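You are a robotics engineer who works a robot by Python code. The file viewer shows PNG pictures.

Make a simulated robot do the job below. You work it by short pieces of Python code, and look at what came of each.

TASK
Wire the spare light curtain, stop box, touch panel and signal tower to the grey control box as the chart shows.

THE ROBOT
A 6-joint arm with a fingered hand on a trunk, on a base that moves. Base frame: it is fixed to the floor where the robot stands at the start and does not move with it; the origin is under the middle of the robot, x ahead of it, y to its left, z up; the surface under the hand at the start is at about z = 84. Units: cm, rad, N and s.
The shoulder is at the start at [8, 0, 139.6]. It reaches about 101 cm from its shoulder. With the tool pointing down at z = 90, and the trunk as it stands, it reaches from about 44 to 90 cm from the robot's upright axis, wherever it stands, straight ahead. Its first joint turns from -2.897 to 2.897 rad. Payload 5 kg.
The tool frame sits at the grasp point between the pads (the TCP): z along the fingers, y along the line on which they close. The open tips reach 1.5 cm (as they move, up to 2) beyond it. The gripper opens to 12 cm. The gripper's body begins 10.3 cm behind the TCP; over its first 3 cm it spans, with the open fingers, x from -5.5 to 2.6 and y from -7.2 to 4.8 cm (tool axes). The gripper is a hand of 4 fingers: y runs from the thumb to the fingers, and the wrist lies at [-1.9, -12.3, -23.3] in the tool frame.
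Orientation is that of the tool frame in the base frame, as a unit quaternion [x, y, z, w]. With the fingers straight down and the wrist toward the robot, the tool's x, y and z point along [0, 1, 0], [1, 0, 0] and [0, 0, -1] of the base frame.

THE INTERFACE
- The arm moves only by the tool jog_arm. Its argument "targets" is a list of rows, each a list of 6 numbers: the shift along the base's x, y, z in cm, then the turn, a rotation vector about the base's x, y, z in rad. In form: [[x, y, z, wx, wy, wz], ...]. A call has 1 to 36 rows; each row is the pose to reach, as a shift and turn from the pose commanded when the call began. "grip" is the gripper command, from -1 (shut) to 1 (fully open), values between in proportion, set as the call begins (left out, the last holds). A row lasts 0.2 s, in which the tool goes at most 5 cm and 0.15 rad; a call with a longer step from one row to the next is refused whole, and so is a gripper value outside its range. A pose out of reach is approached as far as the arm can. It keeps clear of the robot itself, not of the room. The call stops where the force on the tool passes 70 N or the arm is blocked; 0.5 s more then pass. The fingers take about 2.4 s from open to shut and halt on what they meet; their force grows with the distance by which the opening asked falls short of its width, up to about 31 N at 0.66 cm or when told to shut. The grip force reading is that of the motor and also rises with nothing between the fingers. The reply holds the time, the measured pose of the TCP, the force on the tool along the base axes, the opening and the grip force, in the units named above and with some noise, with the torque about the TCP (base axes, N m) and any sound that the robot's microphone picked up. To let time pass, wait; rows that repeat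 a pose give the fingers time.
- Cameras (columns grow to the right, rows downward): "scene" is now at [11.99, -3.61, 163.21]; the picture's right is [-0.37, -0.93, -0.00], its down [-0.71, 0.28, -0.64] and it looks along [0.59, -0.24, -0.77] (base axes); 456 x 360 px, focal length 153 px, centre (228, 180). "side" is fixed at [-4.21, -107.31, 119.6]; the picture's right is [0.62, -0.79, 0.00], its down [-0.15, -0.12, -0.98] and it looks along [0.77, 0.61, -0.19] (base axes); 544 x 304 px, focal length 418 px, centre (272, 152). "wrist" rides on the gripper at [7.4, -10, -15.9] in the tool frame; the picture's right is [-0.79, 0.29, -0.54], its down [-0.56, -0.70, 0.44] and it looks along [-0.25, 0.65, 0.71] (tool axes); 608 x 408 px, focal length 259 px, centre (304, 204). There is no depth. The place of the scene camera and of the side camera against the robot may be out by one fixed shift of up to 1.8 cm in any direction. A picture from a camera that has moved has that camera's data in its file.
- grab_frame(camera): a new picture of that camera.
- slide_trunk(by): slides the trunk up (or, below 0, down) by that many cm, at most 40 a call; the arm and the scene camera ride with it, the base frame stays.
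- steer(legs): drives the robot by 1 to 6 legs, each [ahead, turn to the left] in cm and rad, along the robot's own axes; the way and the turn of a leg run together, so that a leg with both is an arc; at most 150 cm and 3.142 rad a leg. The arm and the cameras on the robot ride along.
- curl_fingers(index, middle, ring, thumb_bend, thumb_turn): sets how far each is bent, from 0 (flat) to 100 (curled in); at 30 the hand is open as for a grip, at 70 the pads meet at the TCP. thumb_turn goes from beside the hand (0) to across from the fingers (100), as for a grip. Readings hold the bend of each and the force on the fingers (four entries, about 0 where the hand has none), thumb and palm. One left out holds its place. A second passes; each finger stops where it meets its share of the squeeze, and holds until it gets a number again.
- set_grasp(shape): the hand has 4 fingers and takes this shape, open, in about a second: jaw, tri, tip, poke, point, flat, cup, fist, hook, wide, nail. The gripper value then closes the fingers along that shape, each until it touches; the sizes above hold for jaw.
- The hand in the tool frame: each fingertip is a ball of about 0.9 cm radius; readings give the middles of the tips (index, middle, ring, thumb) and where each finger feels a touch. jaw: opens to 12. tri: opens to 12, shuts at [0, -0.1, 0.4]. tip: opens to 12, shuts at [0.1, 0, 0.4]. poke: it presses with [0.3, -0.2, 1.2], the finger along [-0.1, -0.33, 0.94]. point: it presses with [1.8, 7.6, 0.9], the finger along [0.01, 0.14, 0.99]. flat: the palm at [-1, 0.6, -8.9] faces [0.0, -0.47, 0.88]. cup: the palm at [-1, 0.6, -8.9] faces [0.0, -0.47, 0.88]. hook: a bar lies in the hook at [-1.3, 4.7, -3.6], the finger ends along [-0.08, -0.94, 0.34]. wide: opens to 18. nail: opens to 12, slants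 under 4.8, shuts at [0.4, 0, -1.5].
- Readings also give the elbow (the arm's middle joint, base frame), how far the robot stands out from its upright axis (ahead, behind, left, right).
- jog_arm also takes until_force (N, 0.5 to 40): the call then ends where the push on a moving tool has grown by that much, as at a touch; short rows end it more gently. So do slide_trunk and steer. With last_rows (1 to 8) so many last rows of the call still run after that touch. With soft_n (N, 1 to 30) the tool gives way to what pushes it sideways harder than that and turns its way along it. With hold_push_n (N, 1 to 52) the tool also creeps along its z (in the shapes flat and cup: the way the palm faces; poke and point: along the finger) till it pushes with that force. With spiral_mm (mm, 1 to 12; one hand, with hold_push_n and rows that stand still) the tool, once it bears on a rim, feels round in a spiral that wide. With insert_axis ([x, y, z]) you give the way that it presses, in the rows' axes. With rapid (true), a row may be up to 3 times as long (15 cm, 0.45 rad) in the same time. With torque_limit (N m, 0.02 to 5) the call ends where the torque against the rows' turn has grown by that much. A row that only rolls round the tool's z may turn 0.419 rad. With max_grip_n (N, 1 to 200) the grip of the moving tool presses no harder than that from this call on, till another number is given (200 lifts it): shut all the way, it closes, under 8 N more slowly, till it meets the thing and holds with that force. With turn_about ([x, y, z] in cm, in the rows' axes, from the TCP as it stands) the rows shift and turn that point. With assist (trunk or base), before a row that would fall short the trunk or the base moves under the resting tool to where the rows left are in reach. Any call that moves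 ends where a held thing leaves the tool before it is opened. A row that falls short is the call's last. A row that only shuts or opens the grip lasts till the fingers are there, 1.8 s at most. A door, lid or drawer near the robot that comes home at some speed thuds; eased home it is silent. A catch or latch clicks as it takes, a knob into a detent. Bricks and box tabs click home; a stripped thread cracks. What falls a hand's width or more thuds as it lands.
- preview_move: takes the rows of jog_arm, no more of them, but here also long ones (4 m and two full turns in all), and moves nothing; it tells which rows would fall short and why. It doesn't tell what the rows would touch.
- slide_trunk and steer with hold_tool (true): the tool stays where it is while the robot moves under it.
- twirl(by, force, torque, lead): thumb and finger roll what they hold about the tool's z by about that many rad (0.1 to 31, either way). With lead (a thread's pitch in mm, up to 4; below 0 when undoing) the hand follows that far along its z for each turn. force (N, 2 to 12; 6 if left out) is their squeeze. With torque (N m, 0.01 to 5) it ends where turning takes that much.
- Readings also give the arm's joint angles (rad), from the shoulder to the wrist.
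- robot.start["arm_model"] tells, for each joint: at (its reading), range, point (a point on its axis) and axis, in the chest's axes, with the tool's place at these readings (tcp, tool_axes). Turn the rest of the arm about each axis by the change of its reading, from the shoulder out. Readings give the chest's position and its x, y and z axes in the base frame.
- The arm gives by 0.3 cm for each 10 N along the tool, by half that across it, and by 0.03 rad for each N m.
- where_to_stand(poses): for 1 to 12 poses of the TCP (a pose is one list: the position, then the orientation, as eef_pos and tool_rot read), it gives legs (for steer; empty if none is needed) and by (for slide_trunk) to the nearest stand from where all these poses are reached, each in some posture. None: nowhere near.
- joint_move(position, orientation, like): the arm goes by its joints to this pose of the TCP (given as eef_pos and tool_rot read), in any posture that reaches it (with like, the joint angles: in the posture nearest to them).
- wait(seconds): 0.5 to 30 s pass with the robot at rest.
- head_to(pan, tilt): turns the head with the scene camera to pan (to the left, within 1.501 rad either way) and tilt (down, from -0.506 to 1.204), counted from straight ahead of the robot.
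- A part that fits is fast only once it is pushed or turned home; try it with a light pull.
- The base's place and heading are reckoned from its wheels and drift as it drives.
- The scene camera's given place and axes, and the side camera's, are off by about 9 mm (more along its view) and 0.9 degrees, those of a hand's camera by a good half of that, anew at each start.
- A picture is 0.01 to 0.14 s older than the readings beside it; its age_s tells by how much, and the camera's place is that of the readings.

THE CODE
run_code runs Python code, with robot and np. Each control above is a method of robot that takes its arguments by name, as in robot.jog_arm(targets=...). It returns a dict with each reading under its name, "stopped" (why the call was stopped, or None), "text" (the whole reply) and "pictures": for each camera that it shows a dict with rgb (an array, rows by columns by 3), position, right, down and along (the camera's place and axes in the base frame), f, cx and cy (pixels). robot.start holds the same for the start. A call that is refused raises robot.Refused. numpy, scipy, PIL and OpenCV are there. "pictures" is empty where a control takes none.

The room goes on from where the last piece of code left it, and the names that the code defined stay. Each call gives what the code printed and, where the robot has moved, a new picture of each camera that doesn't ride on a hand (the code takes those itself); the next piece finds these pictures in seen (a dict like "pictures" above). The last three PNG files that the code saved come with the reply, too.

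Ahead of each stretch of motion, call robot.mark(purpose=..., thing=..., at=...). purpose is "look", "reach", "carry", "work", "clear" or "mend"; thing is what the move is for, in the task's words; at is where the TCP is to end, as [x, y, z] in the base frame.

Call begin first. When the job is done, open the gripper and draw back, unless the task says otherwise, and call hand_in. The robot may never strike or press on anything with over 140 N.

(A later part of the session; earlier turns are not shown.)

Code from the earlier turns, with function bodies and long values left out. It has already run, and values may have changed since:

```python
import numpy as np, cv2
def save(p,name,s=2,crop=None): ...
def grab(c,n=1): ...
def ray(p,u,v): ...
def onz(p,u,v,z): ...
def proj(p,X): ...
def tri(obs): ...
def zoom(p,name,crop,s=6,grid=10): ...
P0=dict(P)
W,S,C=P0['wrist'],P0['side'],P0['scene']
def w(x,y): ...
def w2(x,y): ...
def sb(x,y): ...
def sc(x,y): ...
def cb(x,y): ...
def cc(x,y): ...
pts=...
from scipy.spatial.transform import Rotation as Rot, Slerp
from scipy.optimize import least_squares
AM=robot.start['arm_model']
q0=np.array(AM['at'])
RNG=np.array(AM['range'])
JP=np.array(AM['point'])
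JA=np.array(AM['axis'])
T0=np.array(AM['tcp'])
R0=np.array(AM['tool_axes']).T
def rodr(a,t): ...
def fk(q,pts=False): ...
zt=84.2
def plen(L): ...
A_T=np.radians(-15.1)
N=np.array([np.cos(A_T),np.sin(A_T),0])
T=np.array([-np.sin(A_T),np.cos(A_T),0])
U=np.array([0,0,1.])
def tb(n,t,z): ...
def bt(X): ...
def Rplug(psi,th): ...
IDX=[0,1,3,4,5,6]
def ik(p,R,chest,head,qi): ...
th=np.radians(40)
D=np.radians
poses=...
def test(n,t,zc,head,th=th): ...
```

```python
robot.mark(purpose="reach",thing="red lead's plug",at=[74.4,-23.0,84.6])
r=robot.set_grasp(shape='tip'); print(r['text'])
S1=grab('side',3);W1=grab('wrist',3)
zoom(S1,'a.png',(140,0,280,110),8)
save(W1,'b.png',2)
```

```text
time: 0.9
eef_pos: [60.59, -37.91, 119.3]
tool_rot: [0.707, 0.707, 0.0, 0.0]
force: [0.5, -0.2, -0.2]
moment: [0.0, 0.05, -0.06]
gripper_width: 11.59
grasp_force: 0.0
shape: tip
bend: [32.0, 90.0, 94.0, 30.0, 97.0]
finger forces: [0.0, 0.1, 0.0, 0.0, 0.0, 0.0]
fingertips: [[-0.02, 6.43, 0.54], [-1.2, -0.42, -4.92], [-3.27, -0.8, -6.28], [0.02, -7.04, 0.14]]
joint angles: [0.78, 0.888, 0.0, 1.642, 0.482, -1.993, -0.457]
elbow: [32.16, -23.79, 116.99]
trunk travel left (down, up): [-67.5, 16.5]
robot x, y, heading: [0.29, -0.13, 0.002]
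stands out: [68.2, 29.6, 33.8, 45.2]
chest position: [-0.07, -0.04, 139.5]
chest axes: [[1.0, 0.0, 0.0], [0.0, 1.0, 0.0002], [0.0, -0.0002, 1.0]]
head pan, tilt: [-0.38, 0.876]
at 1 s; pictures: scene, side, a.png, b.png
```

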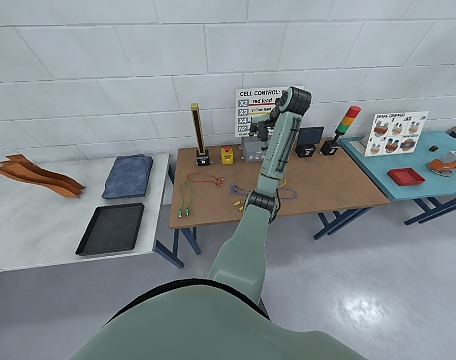

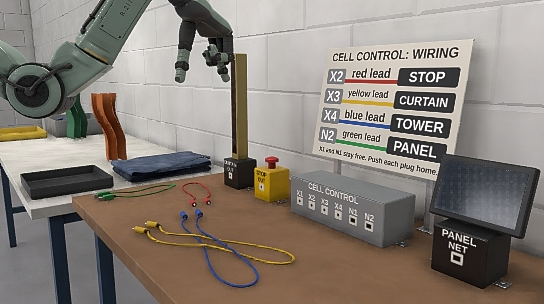

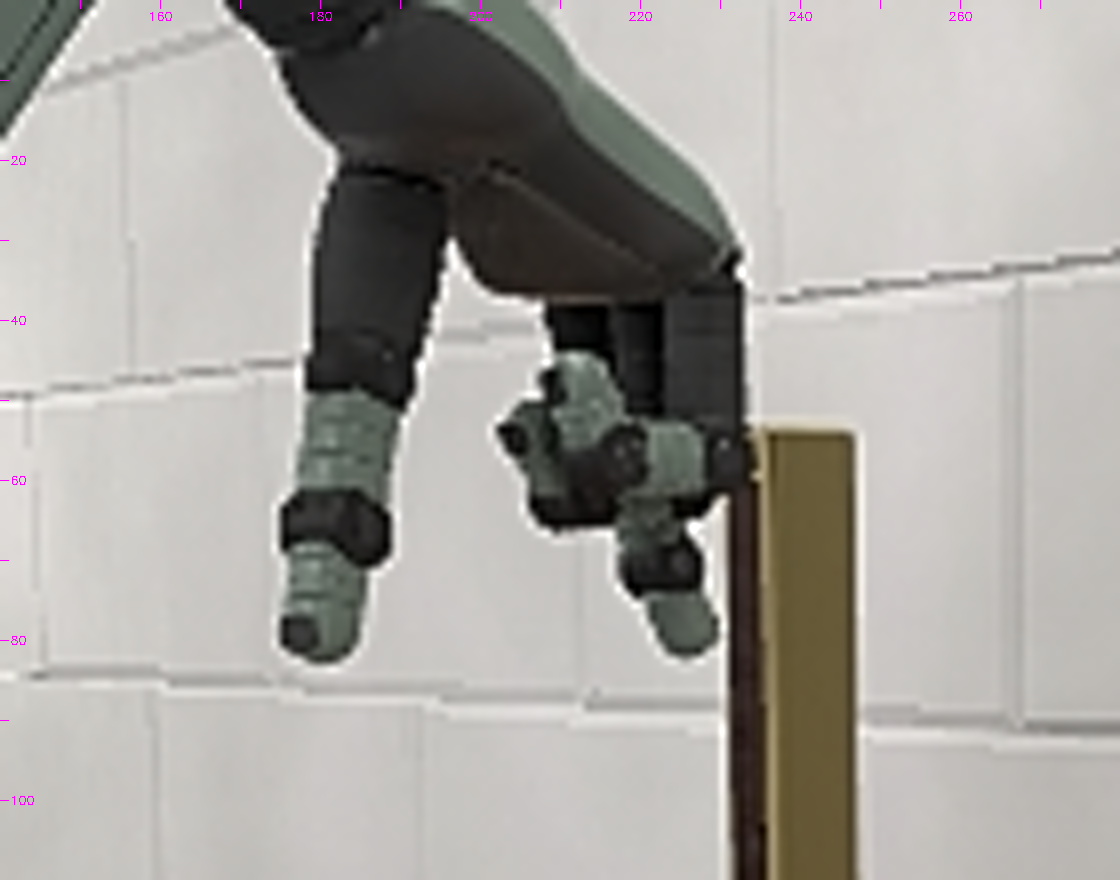

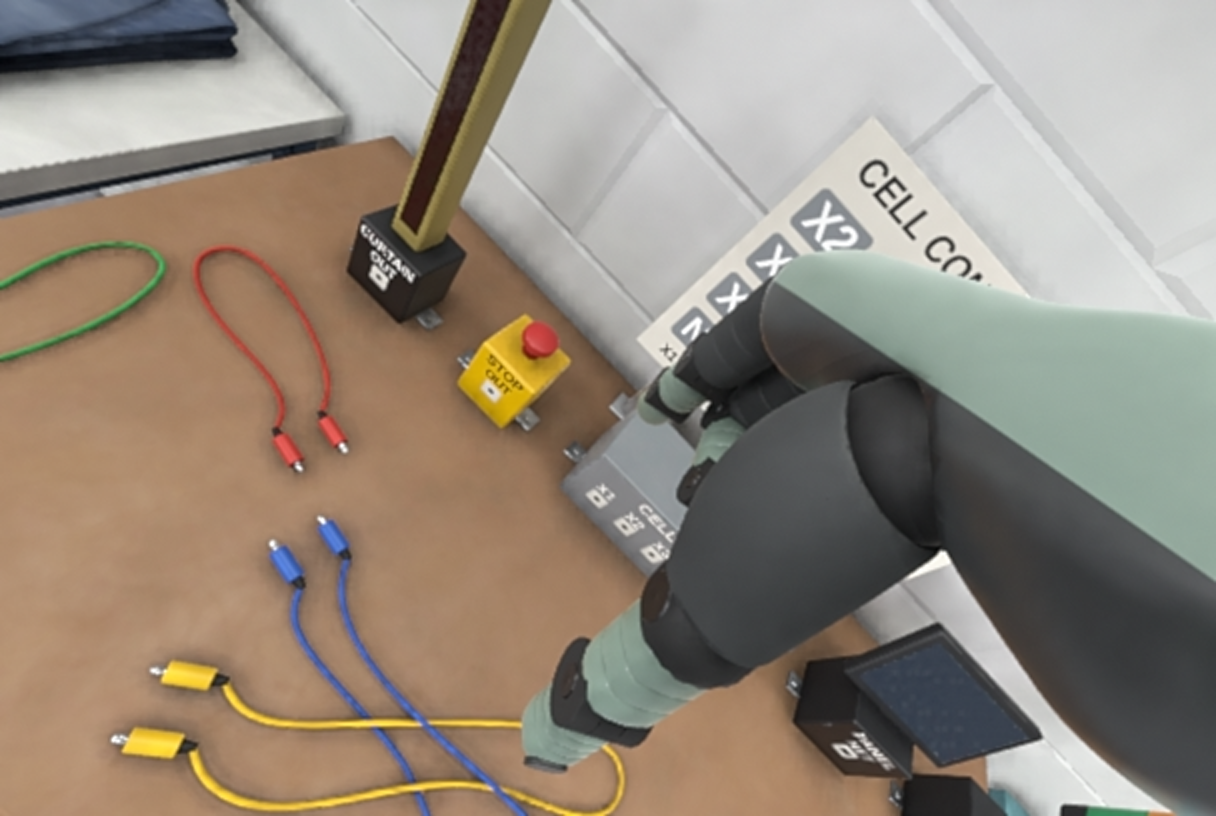

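```python
def RB(psi,th): return Rplug(psi,th)@np.diag([-1,-1,1.])
poses={'redA':(tb(77.8,-3,84.7),RB(D(-114),th)),'redB':(tb(73.7,-2,84.7),RB(D(-114),th)),'stop':(tb(90,-10,87.8),RB(A_T,th)),'X2':(tb(90,-31.6,87.8),RB(A_T,th)),
'blue':(tb(69,-11,84.7),Rplug(D(65),th)),'yel':(tb(55,-14,84.7),Rplug(D(104),th)),'grn':(tb(56,20,84.7),Rplug(D(171),th))}
for k,t in [('curt',7.3),('X3',-36.2),('X4',-41),('N2',-50),('panel',-69.6),('tower',-88.5)]: poses[k]=(tb(90,t,87.8),Rplug(A_T,th))
def test(n,t,zc,head,keys=None):
    print('stand',n,t,zc,np.degrees(head-A_T))
    for k,(p,R) in poses.items():
        if keys and k not in keys: continue
        best=None
        for q5,q7 in ((0.5,0),(-0.5,1.5),(1,-1.5)):
            qi=q0.copy();qi[4]=q5;qi[5]=-1.2;qi[0]=0;qi[6]=q7
            q,e,pp=ik(p,R,tb(n,t,zc),head,qi)
            if best is None or e<best[1]-1e-3: best=(q,e,pp)
            if e<1e-3:break
        print('  %6s'%k,best[0],'err %.2f'%best[1],'elbow',bt(best[2][3]),'wrist',bt(best[2][5]))
test(20,-27,133,A_T)
test(22,-27,136,A_T)
for nm,a in [('FL foot',(184,267)),('FR foot',(314,237))]: print(nm,bt(onz(C,*a,0)))
print('chart',[bt(tri(o)[0]) for o in ([(C,235.7,89),(S,328,49),(W,437,59)],[(C,235,137),(S,312.5,153),(W,319,169)])])
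print('pole top',bt(tri([(C,194.5,105),(S,238,54)])[0]),'pole foot',bt(tri([w(648,130),sc(140,96)])[0]))
```

```text
stand 20 -27 133 0.0
    redA [-0.78  0.47  0.    1.36 -0.94 -1.79  0.45] err 0.00 elbow [ 43.67 -11.51  98.56] wrist [ 67.74  12.23 103.8 ]
    redB [-0.85  0.42  0.    1.45 -0.96 -1.86  0.46] err 0.00 elbow [ 41.35 -11.92  97.42] wrist [ 63.64  13.23 103.8 ]
    stop [-0.1   0.32  0.    1.7   0.6  -1.32 -1.65] err 0.00 elbow [ 44.38 -25.4   95.58] wrist [ 76.51 -22.3  106.9 ]
      X2 [ 0.34  0.38  0.    1.61  0.83 -1.56 -1.97] err 0.00 elbow [ 45.69 -33.15  96.66] wrist [ 76.51 -43.89 106.9 ]
    blue [-0.07 -0.27  0.    2.2   0.4  -1.11  0.47] err 0.00 elbow [ 21.03 -27.48  92.72] wrist [ 54.06 -25.11 101.3 ]
     yel [ 0.3  -0.29  0.    2.22  0.93 -1.74 -0.3 ] err 0.00 elbow [ 20.55 -24.72  92.86] wrist [ 52.26 -34.37 101.3 ]
     grn [-0.67  0.54  0.    1.18  0.93 -1.77 -0.59] err 0.00 elbow [ 46.97 -11.82 100.12] wrist [ 73.68   9.52 101.3 ]
    curt [-0.8   0.77  0.    0.86 -0.91 -1.68  2.53] err 0.00 elbow [ 49.65  -4.83 106.32] wrist [ 73.53  19.59 104.4 ]
      X3 [-0.07  0.23  0.    1.76 -0.7  -1.39  1.79] err 0.00 elbow [ 40.94 -26.11  94.23] wrist [ 73.53 -23.91 104.4 ]
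      X4 [ 0.04  0.23  0.    1.76 -0.64 -1.33  1.72] err 0.00 elbow [ 40.9  -27.47  94.21] wrist [ 73.53 -28.71 104.4 ]
      N2 [ 0.23  0.25  0.    1.72 -0.52 -1.22  1.57] err 0.00 elbow [ 41.63 -30.19  94.59] wrist [ 73.53 -37.71 104.4 ]
   panel [ 0.59  0.45  0.    1.42 -0.26 -1.    1.27] err 0.00 elbow [ 45.56 -38.68  97.99] wrist [ 73.53 -57.31 104.4 ]
   tower [ 0.82  0.85  0.    0.69 -0.05 -0.63  1.02] err 0.00 elbow [ 50.52 -51.33 109.1 ] wrist [ 73.53 -76.21 104.4 ]
stand 22 -27 136 0.0
    redA [-0.8   0.43  0.    1.35 -0.93 -1.77  0.51] err 0.00 elbow [ 44.12 -12.3  100.55] wrist [ 67.74  12.23 103.8 ]
    redB [-0.87  0.37  0.    1.43 -0.94 -1.84  0.53] err 0.00 elbow [ 41.86 -12.8   99.54] wrist [ 63.64  13.23 103.8 ]
    stop [-0.1   0.25  0.    1.71  0.61 -1.27 -1.68] err 0.00 elbow [ 43.77 -25.59  97.53] wrist [ 76.51 -22.3  106.9 ]
      X2 [ 0.35  0.32  0.    1.62  0.84 -1.53 -2.02] err 0.00 elbow [ 45.34 -32.56  98.52] wrist [ 76.51 -43.89 106.9 ]
    blue [-0.08 -0.33  0.    2.17  0.42 -1.01  0.42] err 0.00 elbow [ 20.32 -27.74  96.28] wrist [ 54.06 -25.11 101.3 ]
     yel [ 0.32 -0.35  0.    2.18  0.92 -1.7  -0.4 ] err 0.00 elbow [ 20.12 -23.71  96.46] wrist [ 52.26 -34.37 101.3 ]
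     grn [-0.7   0.49  0.    1.17  0.92 -1.72 -0.62] err 0.00 elbow [ 47.44 -12.41 102.02] wrist [ 73.68   9.52 101.3 ]
    curt [-0.82  0.72  0.    0.86 -0.91 -1.67  2.58] err 0.00 elbow [ 50.29  -5.26 107.93] wrist [ 73.53  19.59 104.41]
      X3 [-0.07  0.16  0.    1.76 -0.71 -1.34  1.84] err 0.00 elbow [ 40.34 -26.25  96.45] wrist [ 73.53 -23.91 104.4 ]
      X4 [ 0.04  0.16  0.    1.76 -0.65 -1.27  1.76] err 0.00 elbow [ 40.29 -27.39  96.44] wrist [ 73.53 -28.71 104.4 ]
      N2 [ 0.24  0.19  0.    1.72 -0.53 -1.16  1.59] err 0.00 elbow [ 41.15 -29.73  96.77] wrist [ 73.53 -37.71 104.4 ]
   panel [ 0.61  0.39  0.    1.42 -0.25 -0.94  1.26] err 0.00 elbow [ 45.71 -37.93  99.88] wrist [ 73.53 -57.31 104.4 ]
   tower [ 0.85  0.81  0.    0.69 -0.03 -0.59  0.98] err 0.00 elbow [ 51.25 -51.01 110.66] wrist [ 73.53 -76.21 104.4 ]
FL foot [46.65 37.35  0.  ]
FR foot [ 59.15 -97.4    0.  ]
chart [array([110.31, -16.59, 126.95]), array([105.28, -16.62,  97.16])]
pole top [ 95.4    7.94 125.68] pole foot [93.25  5.4  92.44]
at 1 s; pictures: none, as the robot has not moved
```

```python
last=r
def cur(): return np.array(last['eef_pos'],float),Rot.from_quat(last['tool_rot']).as_matrix()
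def prev_stand(n,t,head,dz=0,keys=None):
    p0,Rc=cur()
    for k,(p,R) in poses.items():
        if keys and k not in keys: continue
        Rz=rodr(U,-head); pp=Rz@(p-tb(n,t,0))+[0,0,-dz]; RR=Rz@R
        rv=Rot.from_matrix(RR@Rc.T).as_rotvec()
        o=robot.preview_move(targets=[list(np.r_[pp-p0,rv])])
        print(k,o['text'][:400])
prev_stand(20,-27,A_T)
```

```text
redA every row is in reach
fingertips at the last pose, as now bent (base frame): [[64.1, 22.7, 84.3], [57.8, 26.3, 89.3], [57.2, 25.6, 91.6], [50.9, 24.9, 84.5]]
redB every row is in reach
fingertips at the last pose, as now bent (base frame): [[60.0, 23.7, 84.3], [53.7, 27.3, 89.3], [53.1, 26.6, 91.6], [46.8, 25.9, 84.5]]
stop every row is in reach
fingertips at the last pose, as now bent (base frame): [[70.3, 23.4, 87.4], [67.7, 16.6, 92.4], [68.5, 16.2, 94.7], [70.1, 10.0, 87.6]]
X2 every row is in reach
fingertips at the last pose, as now bent (base frame): [[70.3, 1.8, 87.4], [67.7, -5.0, 92.4], [68.5, -5.4, 94.7], [70.1, -11.6, 87.6]]
blue every row is in reach
fingertips at the last pose, as now bent (base frame): [[55.4, 15.2, 84.3], [47.9, 12.0, 87.7], [47.1, 9.6, 87.4], [42.1, 17.3, 84.5]]
yel would fall short: row 1 (row 1: joint 5 at its end (1 is at the shoulder); short by 64.3 cm and 0.838 rad; the last pose is in reach with the trunk moved by -10.0 cm; with assist the robot looks for a place from which the rows are in reach)
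fingertips at the last pose, as now bent (base frame): [[40.4, 16.4, 84.3], [36.7, 9.2, 87.7], [37.5, 6.8, 87.4], [28.8, 9.7, 84.5]]
grn would fall short: row 1 (row 1: joint 5 at its end (1 is at the shoulder); short by 93.4 cm and 1.763 rad; another posture of the arm reaches the last pose; with assist the robot looks for a place from which the rows are in reach)
fingertips at the last pose, as now bent (base frame): [[35.0, 53.3, 84.3], [40.2, 47.0, 87.7], [42.6, 46.9, 87.4], [36.6, 40.0, 84.5]]
curt every row is in reach
fingertips at the last pose, as now bent (base frame): [[70.3, 27.9, 87.4], [65.9, 34.7, 90.8], [63.4, 35.1, 90.5], [70.1, 41.3, 87.6]]
X3 every row is in reach
fingertips at the last pose, as now bent (base frame): [[70.3, -15.6, 87.4], [65.9, -8.8, 90.8], [63.4, -8.4, 90.5], [70.1, -2.2, 87.6]]
X4 every row is in reach
fingertips at the last pose, as now bent (base frame): [[70.3, -20.4, 87.4], [65.9, -13.6, 90.8], [63.4, -13.2, 90.5], [70.1, -7.0, 87.6]]
N2 every row is in reach
fingertips at the last pose, as now bent (base frame): [[70.3, -29.4, 87.4], [65.9, -22.6, 90.8], [63.4, -22.2, 90.5], [70.1, -16.0, 87.6]]
panel every row is in reach
fingertips at the last pose, as now bent (base frame): [[70.3, -49.0, 87.4], [65.9, -42.2, 90.8], [63.4, -41.8, 90.5], [70.1, -35.6, 87.6]]
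tower would fall short: row 1 (row 1: the arm is stretched; short by 0.8 cm and 0.035 rad; the last pose is in reach with the trunk moved by -5.0 cm; with assist the robot looks for a place from which the rows are in reach)
fingertips at the last pose, as now bent (base frame): [[70.3, -67.9, 87.4], [65.9, -61.1, 90.8], [63.4, -60.7, 90.5], [70.1, -54.5, 87.6]]
at 1 s; pictures: scene, side
```

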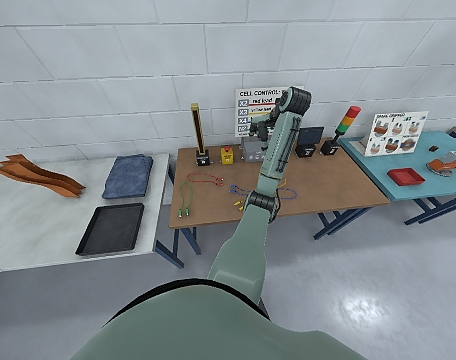

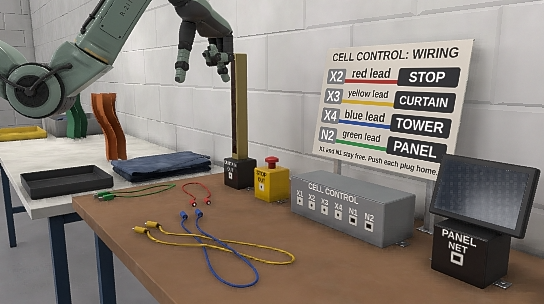

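```python
def prev_path(n,t,head,seq,dz=0):
    p0,Rc=cur();rows=[]
    for p,R in seq:
        Rz=rodr(U,-head); pp=Rz@(p-tb(n,t,0))+[0,0,-dz]; RR=Rz@R
        rows.append(list(np.r_[pp-p0,Rot.from_matrix(RR@Rc.T).as_rotvec()]))
    o=robot.preview_move(targets=rows); print(o['text'].split('\n')[0][:500])
up=lambda k,h:(poses[k][0]+h*U,poses[k][1])
for dz in (0,-5):
  for n in (17,20):
    print(dz,n)
    prev_path(n,-27,A_T,[up('X4',10),up('blue',10),up('yel',8),poses['yel']],dz)
    prev_path(n,-27,A_T,[up('X4',10),(tb(62,-5,94),Rplug(D(70),th)),(tb(58,12,92),Rplug(D(130),th)),up('grn',6),poses['grn']],dz)
    prev_path(n,-27,A_T,[up('X4',10),poses['tower']],dz)
    prev_path(n,-27,A_T,[up('X4',10),poses['curt']],dz)
```

```text
0 17
every row is in reach
would fall short: row 2 (row 2: the arm would meet the robot's body; short by 3.0 cm and 0.087 rad; another posture of the arm reaches the last pose; with assist the robot looks for a place from which the rows are in reach)
would fall short: row 2 (row 2: the arm is stretched; short by 3.6 cm and 0.0 rad; the last pose is in reach with the trunk moved by -10.0 cm; with assist the robot looks for a place from which the rows are in reach)
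would fall short: row 2 (row 2: the arm is stretched; short by 1.0 cm and 0.0 rad; the last pose is in reach with the trunk moved by -5.0 cm; with assist the robot looks for a place from which the rows are in reach)
0 20
would fall short: row 4 (row 4: the arm would meet the robot's body; short by 7.4 cm and 0.0 rad; the last pose is in reach with the trunk moved by -10.0 cm; with assist the robot looks for a place from which the rows are in reach)
would fall short: row 2, 3, 4 (row 2: the arm would meet the robot's body; short by 13.8 cm and 0.454 rad; another posture of the arm reaches the last pose; with assist the robot looks for a place from which the rows are in reach)
would fall short: row 2 (row 2: the arm is stretched; short by 0.9 cm and 0.0 rad; the last pose is in reach with the trunk moved by -5.0 cm; with assist the robot looks for a place from which the rows are in reach)
every row is in reach
-5 17
every row is in reach
every row is in reach
would fall short: row 2 (row 2: the arm is stretched; short by 0.5 cm and 0.0 rad; the last pose is in reach with the trunk moved by -5.0 cm; with assist the robot looks for a place from which the rows are in reach)
every row is in reach
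-5 20
would fall short: row 4 (row 4: the arm would meet the robot's body; short by 2.2 cm and 0.0 rad; the last pose is in reach with the trunk moved by -5.0 cm; with assist the robot looks for a place from which the rows are in reach)
would fall short: row 2, 3 (row 2: the arm would meet the robot's body; short by 5.9 cm and 0.192 rad; another posture of the arm reaches the last pose; with assist the robot looks for a place from which the rows are in reach)
every row is in reach
every row is in reach
at 1 s; pictures: scene, side
```

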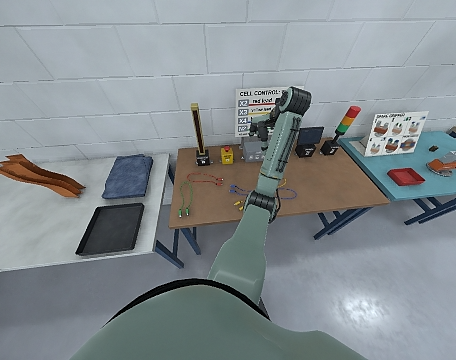

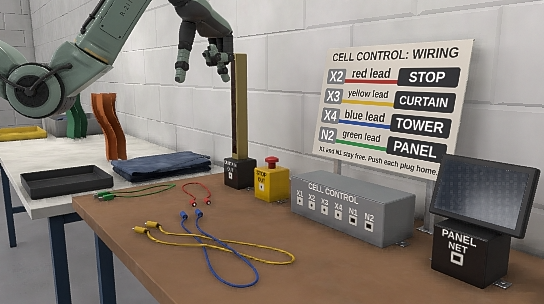

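```python
def drive(legs,s):
    x,y,h=s
    for a,w_ in legs:
        c=a if abs(w_)<1e-6 else 2*a/w_*np.sin(w_/2)
        x+=c*np.cos(h+w_/2);y+=c*np.sin(h+w_/2);h+=w_
    return np.array([x,y,h])
s0=last['robot x, y, heading'];goal=tb(17.5,-27,0)
def f(v): 
    e=drive([[4,v[0]],[v[1],0],[4,v[2]]],s0);return [e[0]-goal[0],e[1]-goal[1],e[2]-A_T]
v=least_squares(f,[-1.3,24,1.0]).x;print(v,goal)
robot.mark(purpose="reach",thing="red lead's plug",at=[74.4,-23.0,84.6])
last=robot.steer(legs=[[4,float(v[0])],[float(v[1]),0],[4,float(v[2])]]);print(last['text'])
if not last['stopped']:
    last=robot.slide_trunk(by=-7);print(last['text'])
W2=grab('wrist',4);save(W2,'a.png',2)
```

```text
[-1.41 25.67  1.14] [  9.86 -30.63   0.  ]
time: 10.4
eef_pos: [61.06, -80.77, 119.31]
tool_rot: [0.783, 0.622, 0.0, 0.0]
force: [-0.5, 0.5, -0.8]
moment: [0.02, 0.01, -0.01]
gripper_width: 11.59
grasp_force: 0.0
shape: tip
bend: [32.0, 93.0, 95.0, 30.0, 97.0]
finger forces: [0.1, 0.0, 0.0, 0.1, 0.1, 0.1]
fingertips: [[-0.02, 6.43, 0.54], [-1.23, -0.39, -5.55], [-3.25, -0.89, -6.49], [0.02, -7.04, 0.14]]
joint angles: [0.78, 0.888, 0.0, 1.642, 0.483, -1.991, -0.459]
elbow: [36.77, -60.58, 116.84]
trunk travel left (down, up): [-67.5, 16.5]
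robot x, y, heading: [10.69, -29.64, -0.231]
stands out: [68.2, 29.6, 33.8, 45.3]
chest position: [10.62, -30.04, 139.52]
chest axes: [[0.9739, -0.2269, 0.0002], [0.2269, 0.9739, 0.0002], [-0.0002, -0.0002, 1.0]]
head pan, tilt: [-0.38, 0.876]
time: 11.9
eef_pos: [61.01, -80.81, 112.36]
tool_rot: [0.783, 0.622, 0.0, 0.0]
force: [-0.8, 0.5, -0.2]
moment: [-0.01, 0.01, 0.0]
gripper_width: 11.59
grasp_force: 0.1
shape: tip
bend: [32.0, 93.0, 95.0, 30.0, 97.0]
finger forces: [0.0, 0.0, 0.0, 0.1, 0.1, 0.0]
fingertips: [[-0.02, 6.43, 0.54], [-1.23, -0.39, -5.55], [-3.25, -0.89, -6.49], [0.02, -7.04, 0.14]]
joint angles: [0.78, 0.887, 0.0, 1.641, 0.482, -1.99, -0.459]
elbow: [36.47, -60.37, 109.81]
trunk travel left (down, up): [-60.5, 23.5]
robot x, y, heading: [10.69, -29.64, -0.233]
stands out: [68.2, 29.6, 33.8, 45.2]
chest position: [10.6, -30.02, 132.72]
chest axes: [[0.9738, -0.2276, 0.0003], [0.2276, 0.9738, 0.0], [-0.0002, 0.0001, 1.0]]
head pan, tilt: [-0.38, 0.876]
at 12 s; pictures: scene, side, a.png
```

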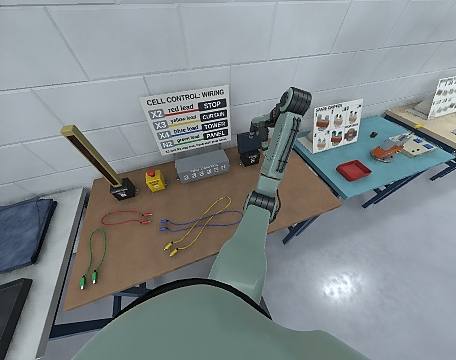

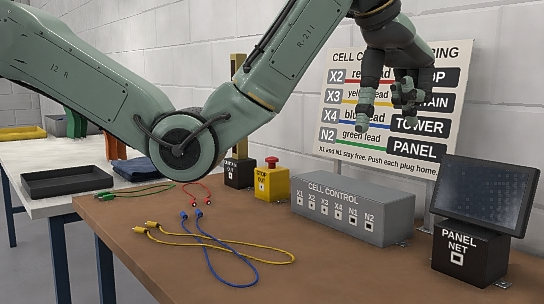

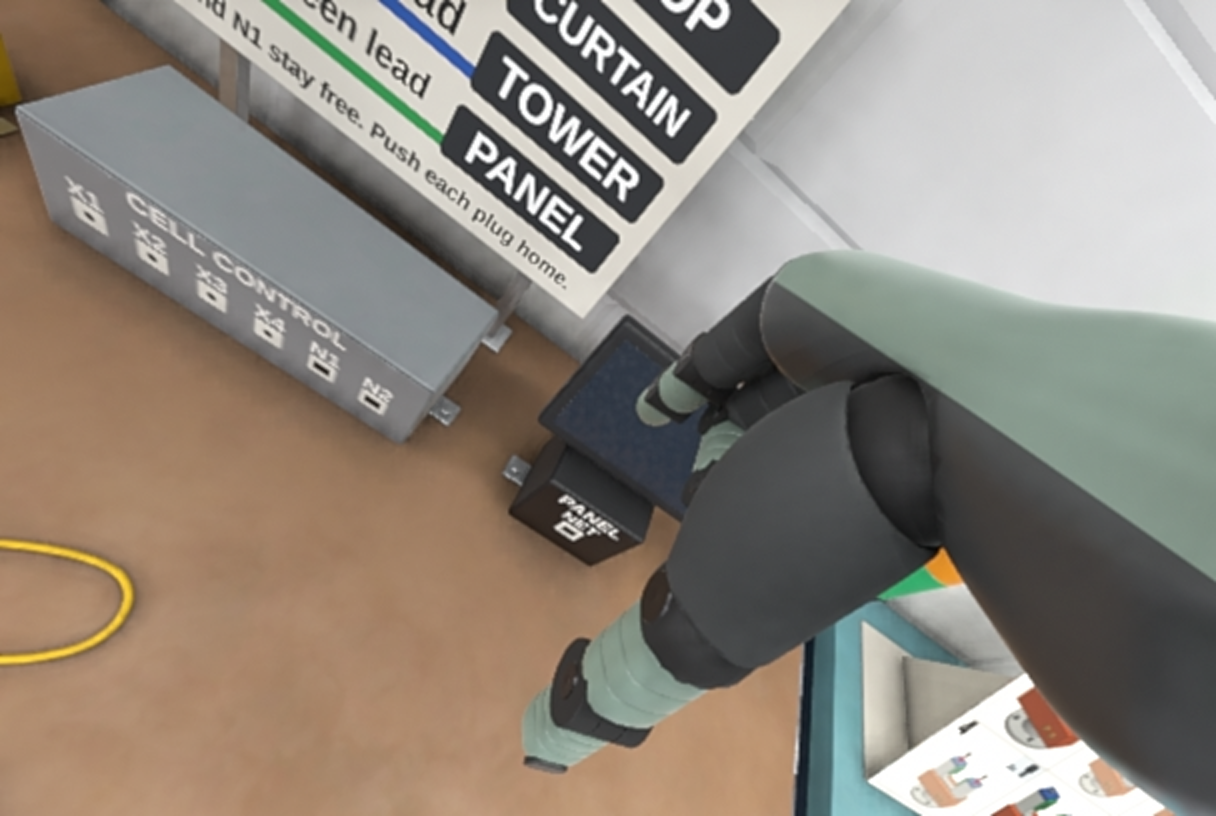

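```python
SN=[]
def snap(name=None,n=4):
    p=grab('wrist',n); p['tcp'],p['R']=cur(); p['tips']=np.array(last['fingertips']); p['id']=len(SN); SN.append(p)
    if name: save(p,name,2)
    return p
W2['tcp'],W2['R']=cur();W2['id']=0;W2['tips']=np.array(last['fingertips']);SN.append(W2)
def gw(wd): return float(np.clip(wd/6-1,-1,1))
def mkpath(wps,step=3.0,ang=0.11,smooth=True,start=None):
    """wps: list of (p,R). dense path with rounded corners and eased ends"""
    p0,Rc=start or cur()
    Ps=[p0]+[np.array(a,float) for a,b in wps];Rs=[Rc]+[b for a,b in wps]
    L=[max(np.linalg.norm(Ps[i+1]-Ps[i])/step,np.linalg.norm(Rot.from_matrix(Rs[i+1]@Rs[i].T).as_rotvec())/ang,1e-3) for i in range(len(wps))]
    s=np.r_[0,np.cumsum(L)];n=max(1,int(np.ceil(s[-1]*(1.2 if smooth else 1))))
    u=np.arange(1,n+1)/n
    if smooth and n>2: u=u-0.2*np.sin(2*np.pi*u)/(2*np.pi)*1.0
    ss=np.clip(u*s[-1],0,s[-1]);sl=Slerp(s,Rot.from_matrix(Rs))
    PP=np.array([np.interp(ss,s,np.array(Ps)[:,k]) for k in range(3)]).T
    RR=sl(ss).as_matrix()
    if smooth and len(wps)>1 and n>3:
        Q=np.vstack([p0,PP]);Q[1:-1]=0.25*Q[:-2]+0.5*Q[1:-1]+0.25*Q[2:];PP=Q[1:]
    return list(zip(PP,RR))
def rows_of(path):
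    p0,Rc=cur()
    return [[float(x) for x in np.r_[p-p0,Rot.from_matrix(R@Rc.T).as_rotvec()]] for p,R in path]
def brief(r):
    print('t %.1f'%r['time'],'stopped',r['stopped'],'tcp(tab)',bt(np.array(r['eef_pos'])),'F(tab)',bt(np.array(r['force'])),'M',r['moment'],'w',r['gripper_width'],'gf',r['grasp_force'],'ff',r['finger forces'])
    known=('time','eef_pos','tool_rot','force:','moment','gripper_width','grasp_force','shape','bend','finger forces','joint angles','elbow','trunk travel','robot x','stands out','chest','head pan')
    for l in r['text'].split('\n'):
        if not l.startswith(known): print('   ',l)
def chk(path):
    rows=rows_of(path)
    if len(rows)>36: rows=[rows[int(round(i))] for i in np.linspace(0,len(rows)-1,36)]
    t=robot.preview_move(targets=rows)['text'].split('\n')[0]
    return t
def run(path,check=True,**kw):
    global last
    if check:
        t=chk(path)
        if 'every row' not in t: print('PREVIEW',t);raise RuntimeError('preview')
    while path:
        k=len(path) if len(path)<=36 else int(np.ceil(len(path)/np.ceil(len(path)/36)))
        last=robot.jog_arm(targets=rows_of(path[:k]),**kw);path=path[k:]
        if last['stopped']: break
    brief(last);return last
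def go(wps,step=3.0,ang=0.11,**kw): return run(mkpath(wps,step,ang),**kw)
p1=(tb(75,-36,99),RB(D(-110),D(28)))
p2=(tb(77,-3,92),RB(D(-114),th))
print(chk(mkpath([p1,p2])))
go([p1],grip=gw(2.6))
print(last['joint angles'],last['fingertips'])
s=snap('a.png')
```

```text
every row is in reach
t 14.6 stopped None tcp(tab) [ 74.85 -35.67  99.26] F(tab) [-0.17 -0.15 -0.4 ] M [0.0, -0.01, -0.01] w 2.57 gf 0.1 ff [0.0, 0.0, 0.0, 0.1, 0.0, 0.0]
    fingertips: [[0.12, 2.17, 0.52], [-1.15, -0.43, -5.49], [-3.29, -0.73, -6.5], [-0.05, -2.31, 0.33]]
    joints allow a turn about the tool's z of: [1.396, -0.349]
[0.024, 0.281, 0.0, 2.264, -0.466, -1.84, -0.36] [[0.12, 2.17, 0.52], [-1.15, -0.43, -5.49], [-3.29, -0.73, -6.5], [-0.05, -2.31, 0.33]]
at 15 s; pictures: scene, side, a.png
```

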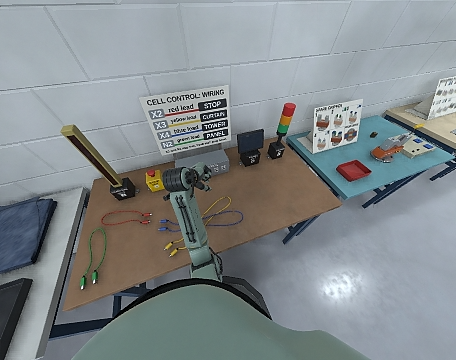

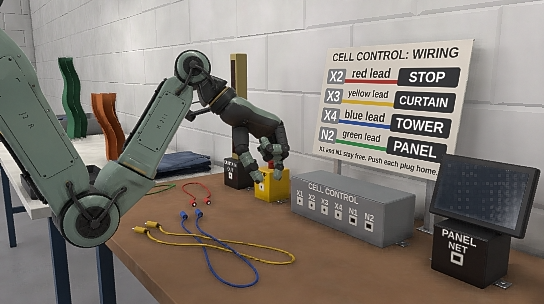

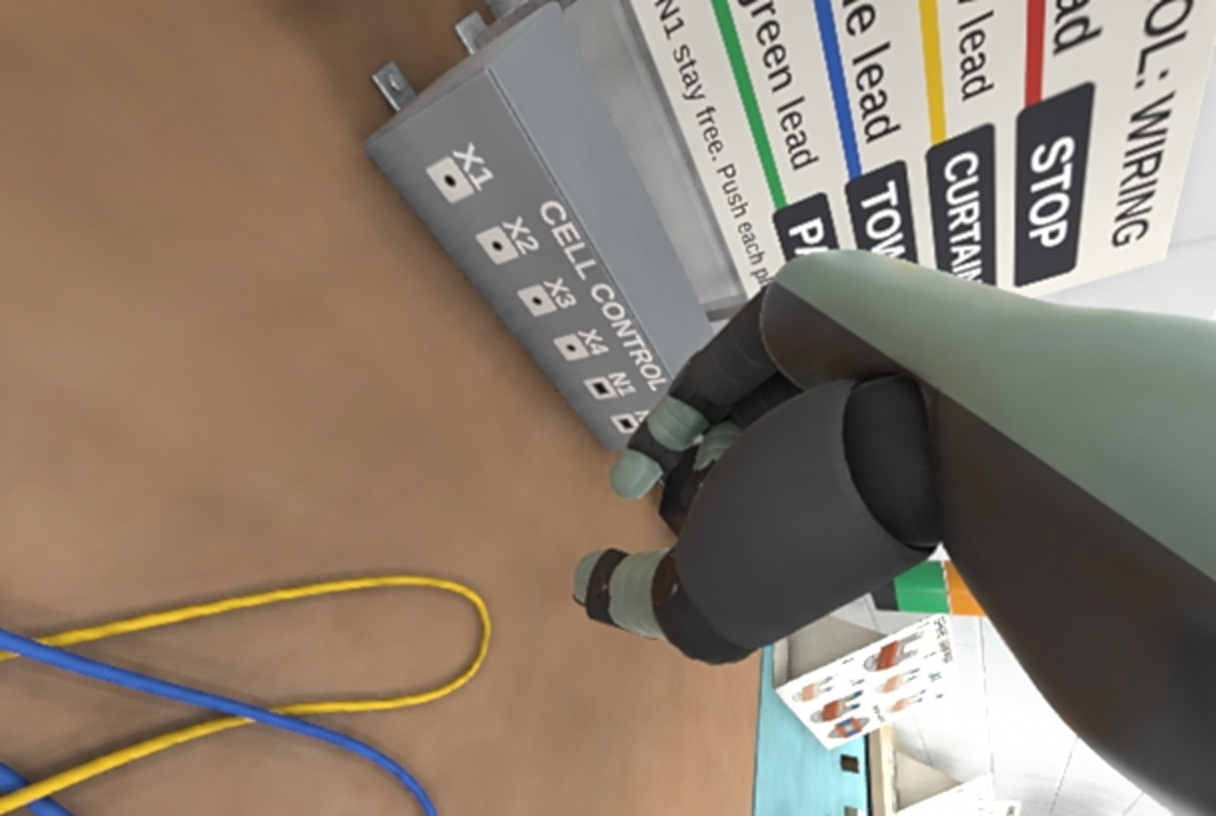

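```python
def camR(p): return np.column_stack([p['right'],p['down'],p['along']])
def orth(M):
    u,_,v=np.linalg.svd(M);return u@v
# nominal hand-eye
st=robot.start;Rs=Rot.from_quat(st['tool_rot']).as_matrix()
HR=orth(Rs.T@camR(P0['wrist']));HP=Rs.T@(P0['wrist']['position']-np.array(st['eef_pos']))
print(HP,'\n',HR.T.round(4).tolist())
print(W2['R'].T@(W2['position']-W2['tcp']),(W2['R'].T@camR(W2)).T.round(4).tolist())
for i in range(5):
    o=robot.grab_frame(camera='wrist');p=o['pictures']['wrist'];print(p['position'],p['along'].round(4).tolist())
print(o['text'],o['taken'])
print(last['eef_pos'],last['tool_rot'])
```

```text
[  7.33 -10.01 -15.83] 
 [[-0.7893, 0.2881, -0.5422], [-0.5598, -0.7005, 0.4427], [-0.2522, 0.6529, 0.7142]]
[  7.43  -9.96 -15.75] [[-0.7895, 0.2869, -0.5426], [-0.5587, -0.7017, 0.442], [-0.254, 0.6522, 0.7143]]
[ 58.4  -37.52 109.73] [0.4206, -0.7499, -0.5107]
[ 58.4  -37.52 109.73] [0.4206, -0.7499, -0.5107]
[ 58.4  -37.52 109.73] [0.4206, -0.7499, -0.5107]
[ 58.4  -37.52 109.73] [0.4206, -0.7499, -0.5107]
[ 58.4  -37.52 109.73] [0.4206, -0.7499, -0.5107]
taken 
[62.97, -53.94, 99.26] [0.796, 0.555, -0.199, 0.14]
at 15 s; pictures: none, as the robot has not moved
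```

```python
def toolpose(p):
    R=orth(camR(p))@HR.T; return p['position']-R@HP,R
HP=np.array([7.38,-9.99,-15.8])
a,b=toolpose(p);print(bt(a),bt(np.array(last['eef_pos'])),Rot.from_matrix(b@p1[1].T).as_rotvec().round(4).tolist(),Rot.from_matrix(cur()[1]@p1[1].T).as_rotvec().round(4).tolist())
a,b=toolpose(s);print(bt(a))
print(bt(np.array(last['chest position'])),last['chest axes'],last['robot x, y, heading'])
# rough odometry drift from sockets
for nm,(u,v) in {'X1':(450,181),'X2':(497,246),'X3':(537,301),'X4':(571,348),'N1':(600,388)}.items():
    q={'X1':(87,216),'X2':(149,257),'X3':(210,296),'X4':(267,333),'N1':(321,367)}[nm]
    X,e=tri([(s,u/2,v/2),(W2,q[0]/2,q[1]/2)]);print(nm,bt(X),e)
```

```text
[ 74.88 -35.79  99.27] [ 74.85 -35.67  99.26] [-0.0012, -0.0013, -0.0038] [-0.0032, -0.001, -0.0035]
[ 74.88 -35.79  99.27]
[ 18.07 -26.18 132.72] [[0.9737, -0.2276, 0.0001], [0.2276, 0.9737, -0.0004], [0.0, 0.0004, 1.0]] [10.69, -29.64, -0.233]
X1 [ 91.65 -26.86  88.28] [array([-0.9,  2. ]), array([ 0.1, -1.7])]
X2 [ 91.61 -31.36  88.34] [array([-0.8,  1.6]), array([ 0.2, -1.6])]
X3 [ 91.68 -35.92  88.34] [array([-0.7,  1.3]), array([ 0.3, -1.3])]
X4 [ 91.7  -40.46  88.36] [array([-0.6,  1.1]), array([ 0.3, -1.1])]
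N1 [ 91.77 -44.95  88.38] [array([-0.4,  0.7]), array([ 0.2, -0.8])]
at 15 s; pictures: none, as the robot has not moved
```

```python
def cur():
    return toolpose(robot.grab_frame(camera='wrist')['pictures']['wrist'])
s['tcp'],s['R']=toolpose(s)
go([(tb(76.5,-1.0,92),RB(D(-114),th))])
print(last['joint angles'])
s=snap('a.png');print(bt(s['tcp']))
S2=grab('side',4);zoom(S2,'b.png',(140,120,300,240),8)
```

```text
t 18.1 stopped None tcp(tab) [76.57 -1.21 91.47] F(tab) [ 1.02  0.07 -0.6 ] M [-0.02, -0.01, -0.02] w 2.57 gf 0.0 ff [0.1, 0.1, 0.0, 0.0, 0.0, 0.1]
    fingertips: [[0.12, 2.17, 0.52], [-1.15, -0.43, -5.49], [-3.29, -0.73, -6.5], [-0.05, -2.31, 0.33]]
    joints allow a turn about the tool's z of: [0.524, -1.047]
[-0.745, 0.546, 0.0, 1.456, -0.976, -1.883, 0.307]
[76.76 -1.16 91.61]
at 18 s; pictures: scene, side, a.png, b.png
```

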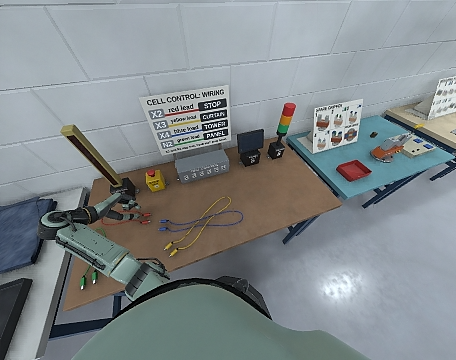

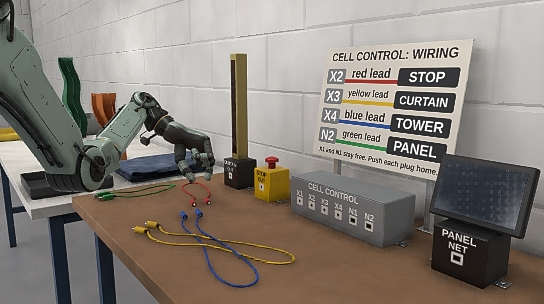

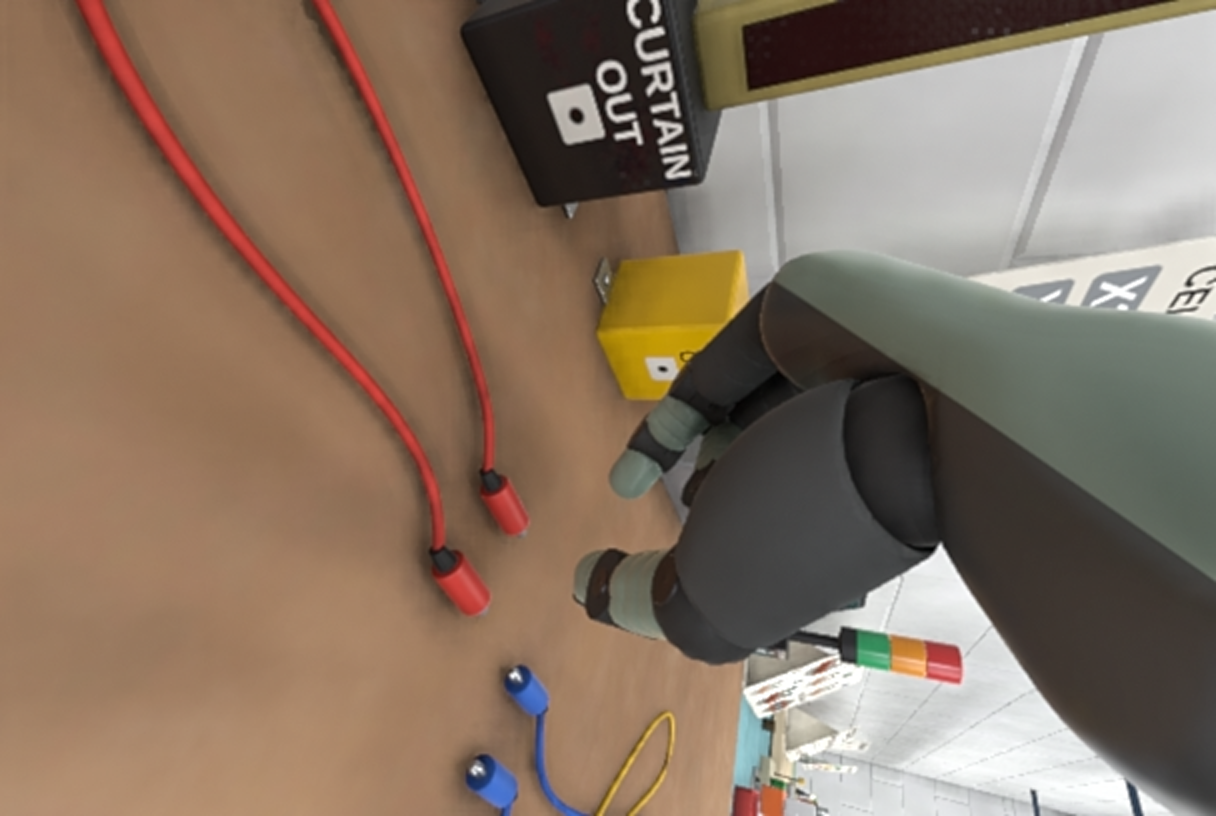

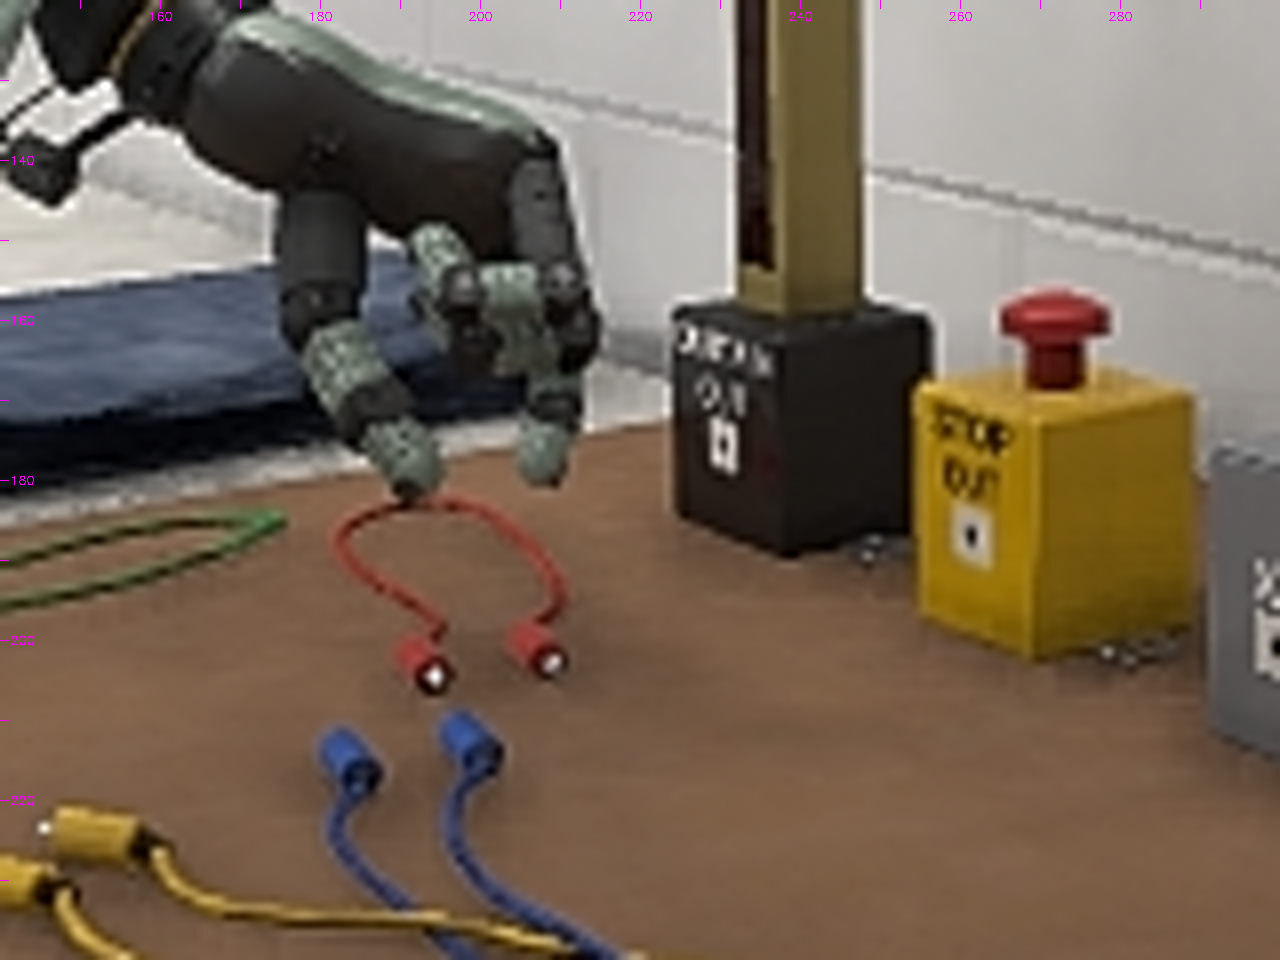

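```python
def hole(p,u,v,rad=2.5):
    g=p['rgb'].astype(float).mean(2);k=8
    x0,y0=int(u)-10,int(v)-10
    G=cv2.resize(np.pad(g,12,mode='edge')[y0+12:y0+32,x0+12:x0+32],None,fx=k,fy=k,interpolation=cv2.INTER_CUBIC)
    yy,xx=np.mgrid[:G.shape[0],:G.shape[1]];xx=x0+(xx+.5)/k;yy=y0+(yy+.5)/k
    m=(xx-u)**2+(yy-v)**2<1.3**2
    i=np.argmin(np.where(m,G,1e9));lo=G.flat[i]
    near=(xx-u)**2+(yy-v)**2<(rad+2)**2
    hi=np.percentile(G[near],85)
    for fr in (0.55,0.4,0.25):
        thr=lo+fr*(hi-lo)
        n,lab=cv2.connectedComponents((G<thr).astype(np.uint8));mm=lab==lab.flat[i]
        if np.sqrt((xx[mm]-u)**2+(yy[mm]-v)**2).max()<rad+2.5: break
    else: return u,v
    wgt=mm*(thr-G+0.15*(hi-lo))
    return float((wgt*xx).sum()/wgt.sum()),float((wgt*yy).sum()/wgt.sum())
OBS=[] # (pic, name, u, v, sigma)
W0=P0['wrist'];W0['id']='W0';W0['tcp'],W0['R']=toolpose(W0);S0=P0['side'];S0['id']='S'
def addh(p,d,scale=1,rad=2.5,sig=0.3):
    for k,(u,v) in d.items():
        a,b=hole(p,u/scale,v/scale,rad);OBS.append((p,k,a,b,sig));print(p['id'],k,'%.2f %.2f'%(a,b),'d %.1f %.1f'%(a-u/scale,b-v/scale))
addh(W0,{'curt':w(548,194)[1:],'stop':w(828,477)[1:],'X1':w(1093,747)[1:],'X2':w(1163,817)[1:],'X3':w(1231,887)[1:]},rad=1.5)
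addh(S0,{k:sc(*v)[1:] for k,v in {'curt':(102,179),'stop':(257,235),'X1':(449,305),'X2':(508,326),'X3':(571,349),'X4':(640,374),'N1':(714,402),'N2':(794,431),'panel':(1234,595)}.items()},rad=2)
addh(SN[0],{'X1':(87,216),'X2':(149,257),'X3':(210,296),'X4':(267,333),'N1':(321,367),'N2':(373,402),'panel':(570,532)},2,rad=3)
addh(SN[1],{'X1':(450,181),'X2':(497,246),'X3':(537,301),'X4':(571,348),'N1':(600,388)},2,rad=3)
addh(SN[2],{'curt':(577,116),'stop':(662,369)},2,rad=4)
zoom(SN[2],'a.png',(200,215,350,320),10,grid=5)
zoom(SN[2],'b.png',(210,5,390,210),6)
zoom(SN[1],'c.png',(170,10,350,240),5)
```

```text
W0 curt 189.48 138.61 d -0.1 -0.2
W0 stop 245.51 195.60 d -0.1 0.2
W0 X1 298.45 249.46 d -0.2 0.1
W0 X2 312.38 263.63 d -0.2 0.2
W0 X3 325.98 277.45 d -0.2 0.1
S curt 230.46 175.62 d 0.1 -0.2
S stop 261.44 186.99 d 0.0 -0.0
S X1 299.65 200.96 d -0.2 -0.0
S X2 311.59 205.27 d -0.0 0.1
S X3 324.32 209.93 d 0.1 0.1
S X4 338.04 214.94 d 0.0 0.1
S N1 352.87 220.39 d 0.1 -0.0
S N2 368.69 226.16 d -0.1 -0.0
S panel 456.80 259.00 d 0.0 0.0
0 X1 44.68 108.23 d 1.2 0.2
0 X2 76.09 128.84 d 1.6 0.3
0 X3 105.77 148.30 d 0.8 0.3
0 X4 133.99 166.83 d 0.5 0.3
0 N1 160.73 184.38 d 0.2 0.9
0 N2 186.13 201.05 d -0.4 0.1
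0 panel 284.44 265.57 d -0.6 -0.4
1 X1 225.01 90.45 d 0.0 -0.0
1 X2 248.61 123.04 d 0.1 0.0
1 X3 268.58 150.52 d 0.1 0.0
1 X4 285.60 173.99 d 0.1 -0.0
1 N1 300.28 194.22 d 0.3 0.2
2 curt 288.32 57.96 d -0.2 -0.0
2 stop 331.41 184.58 d 0.4 0.1
at 18 s; pictures: a.png, b.png, c.png
```

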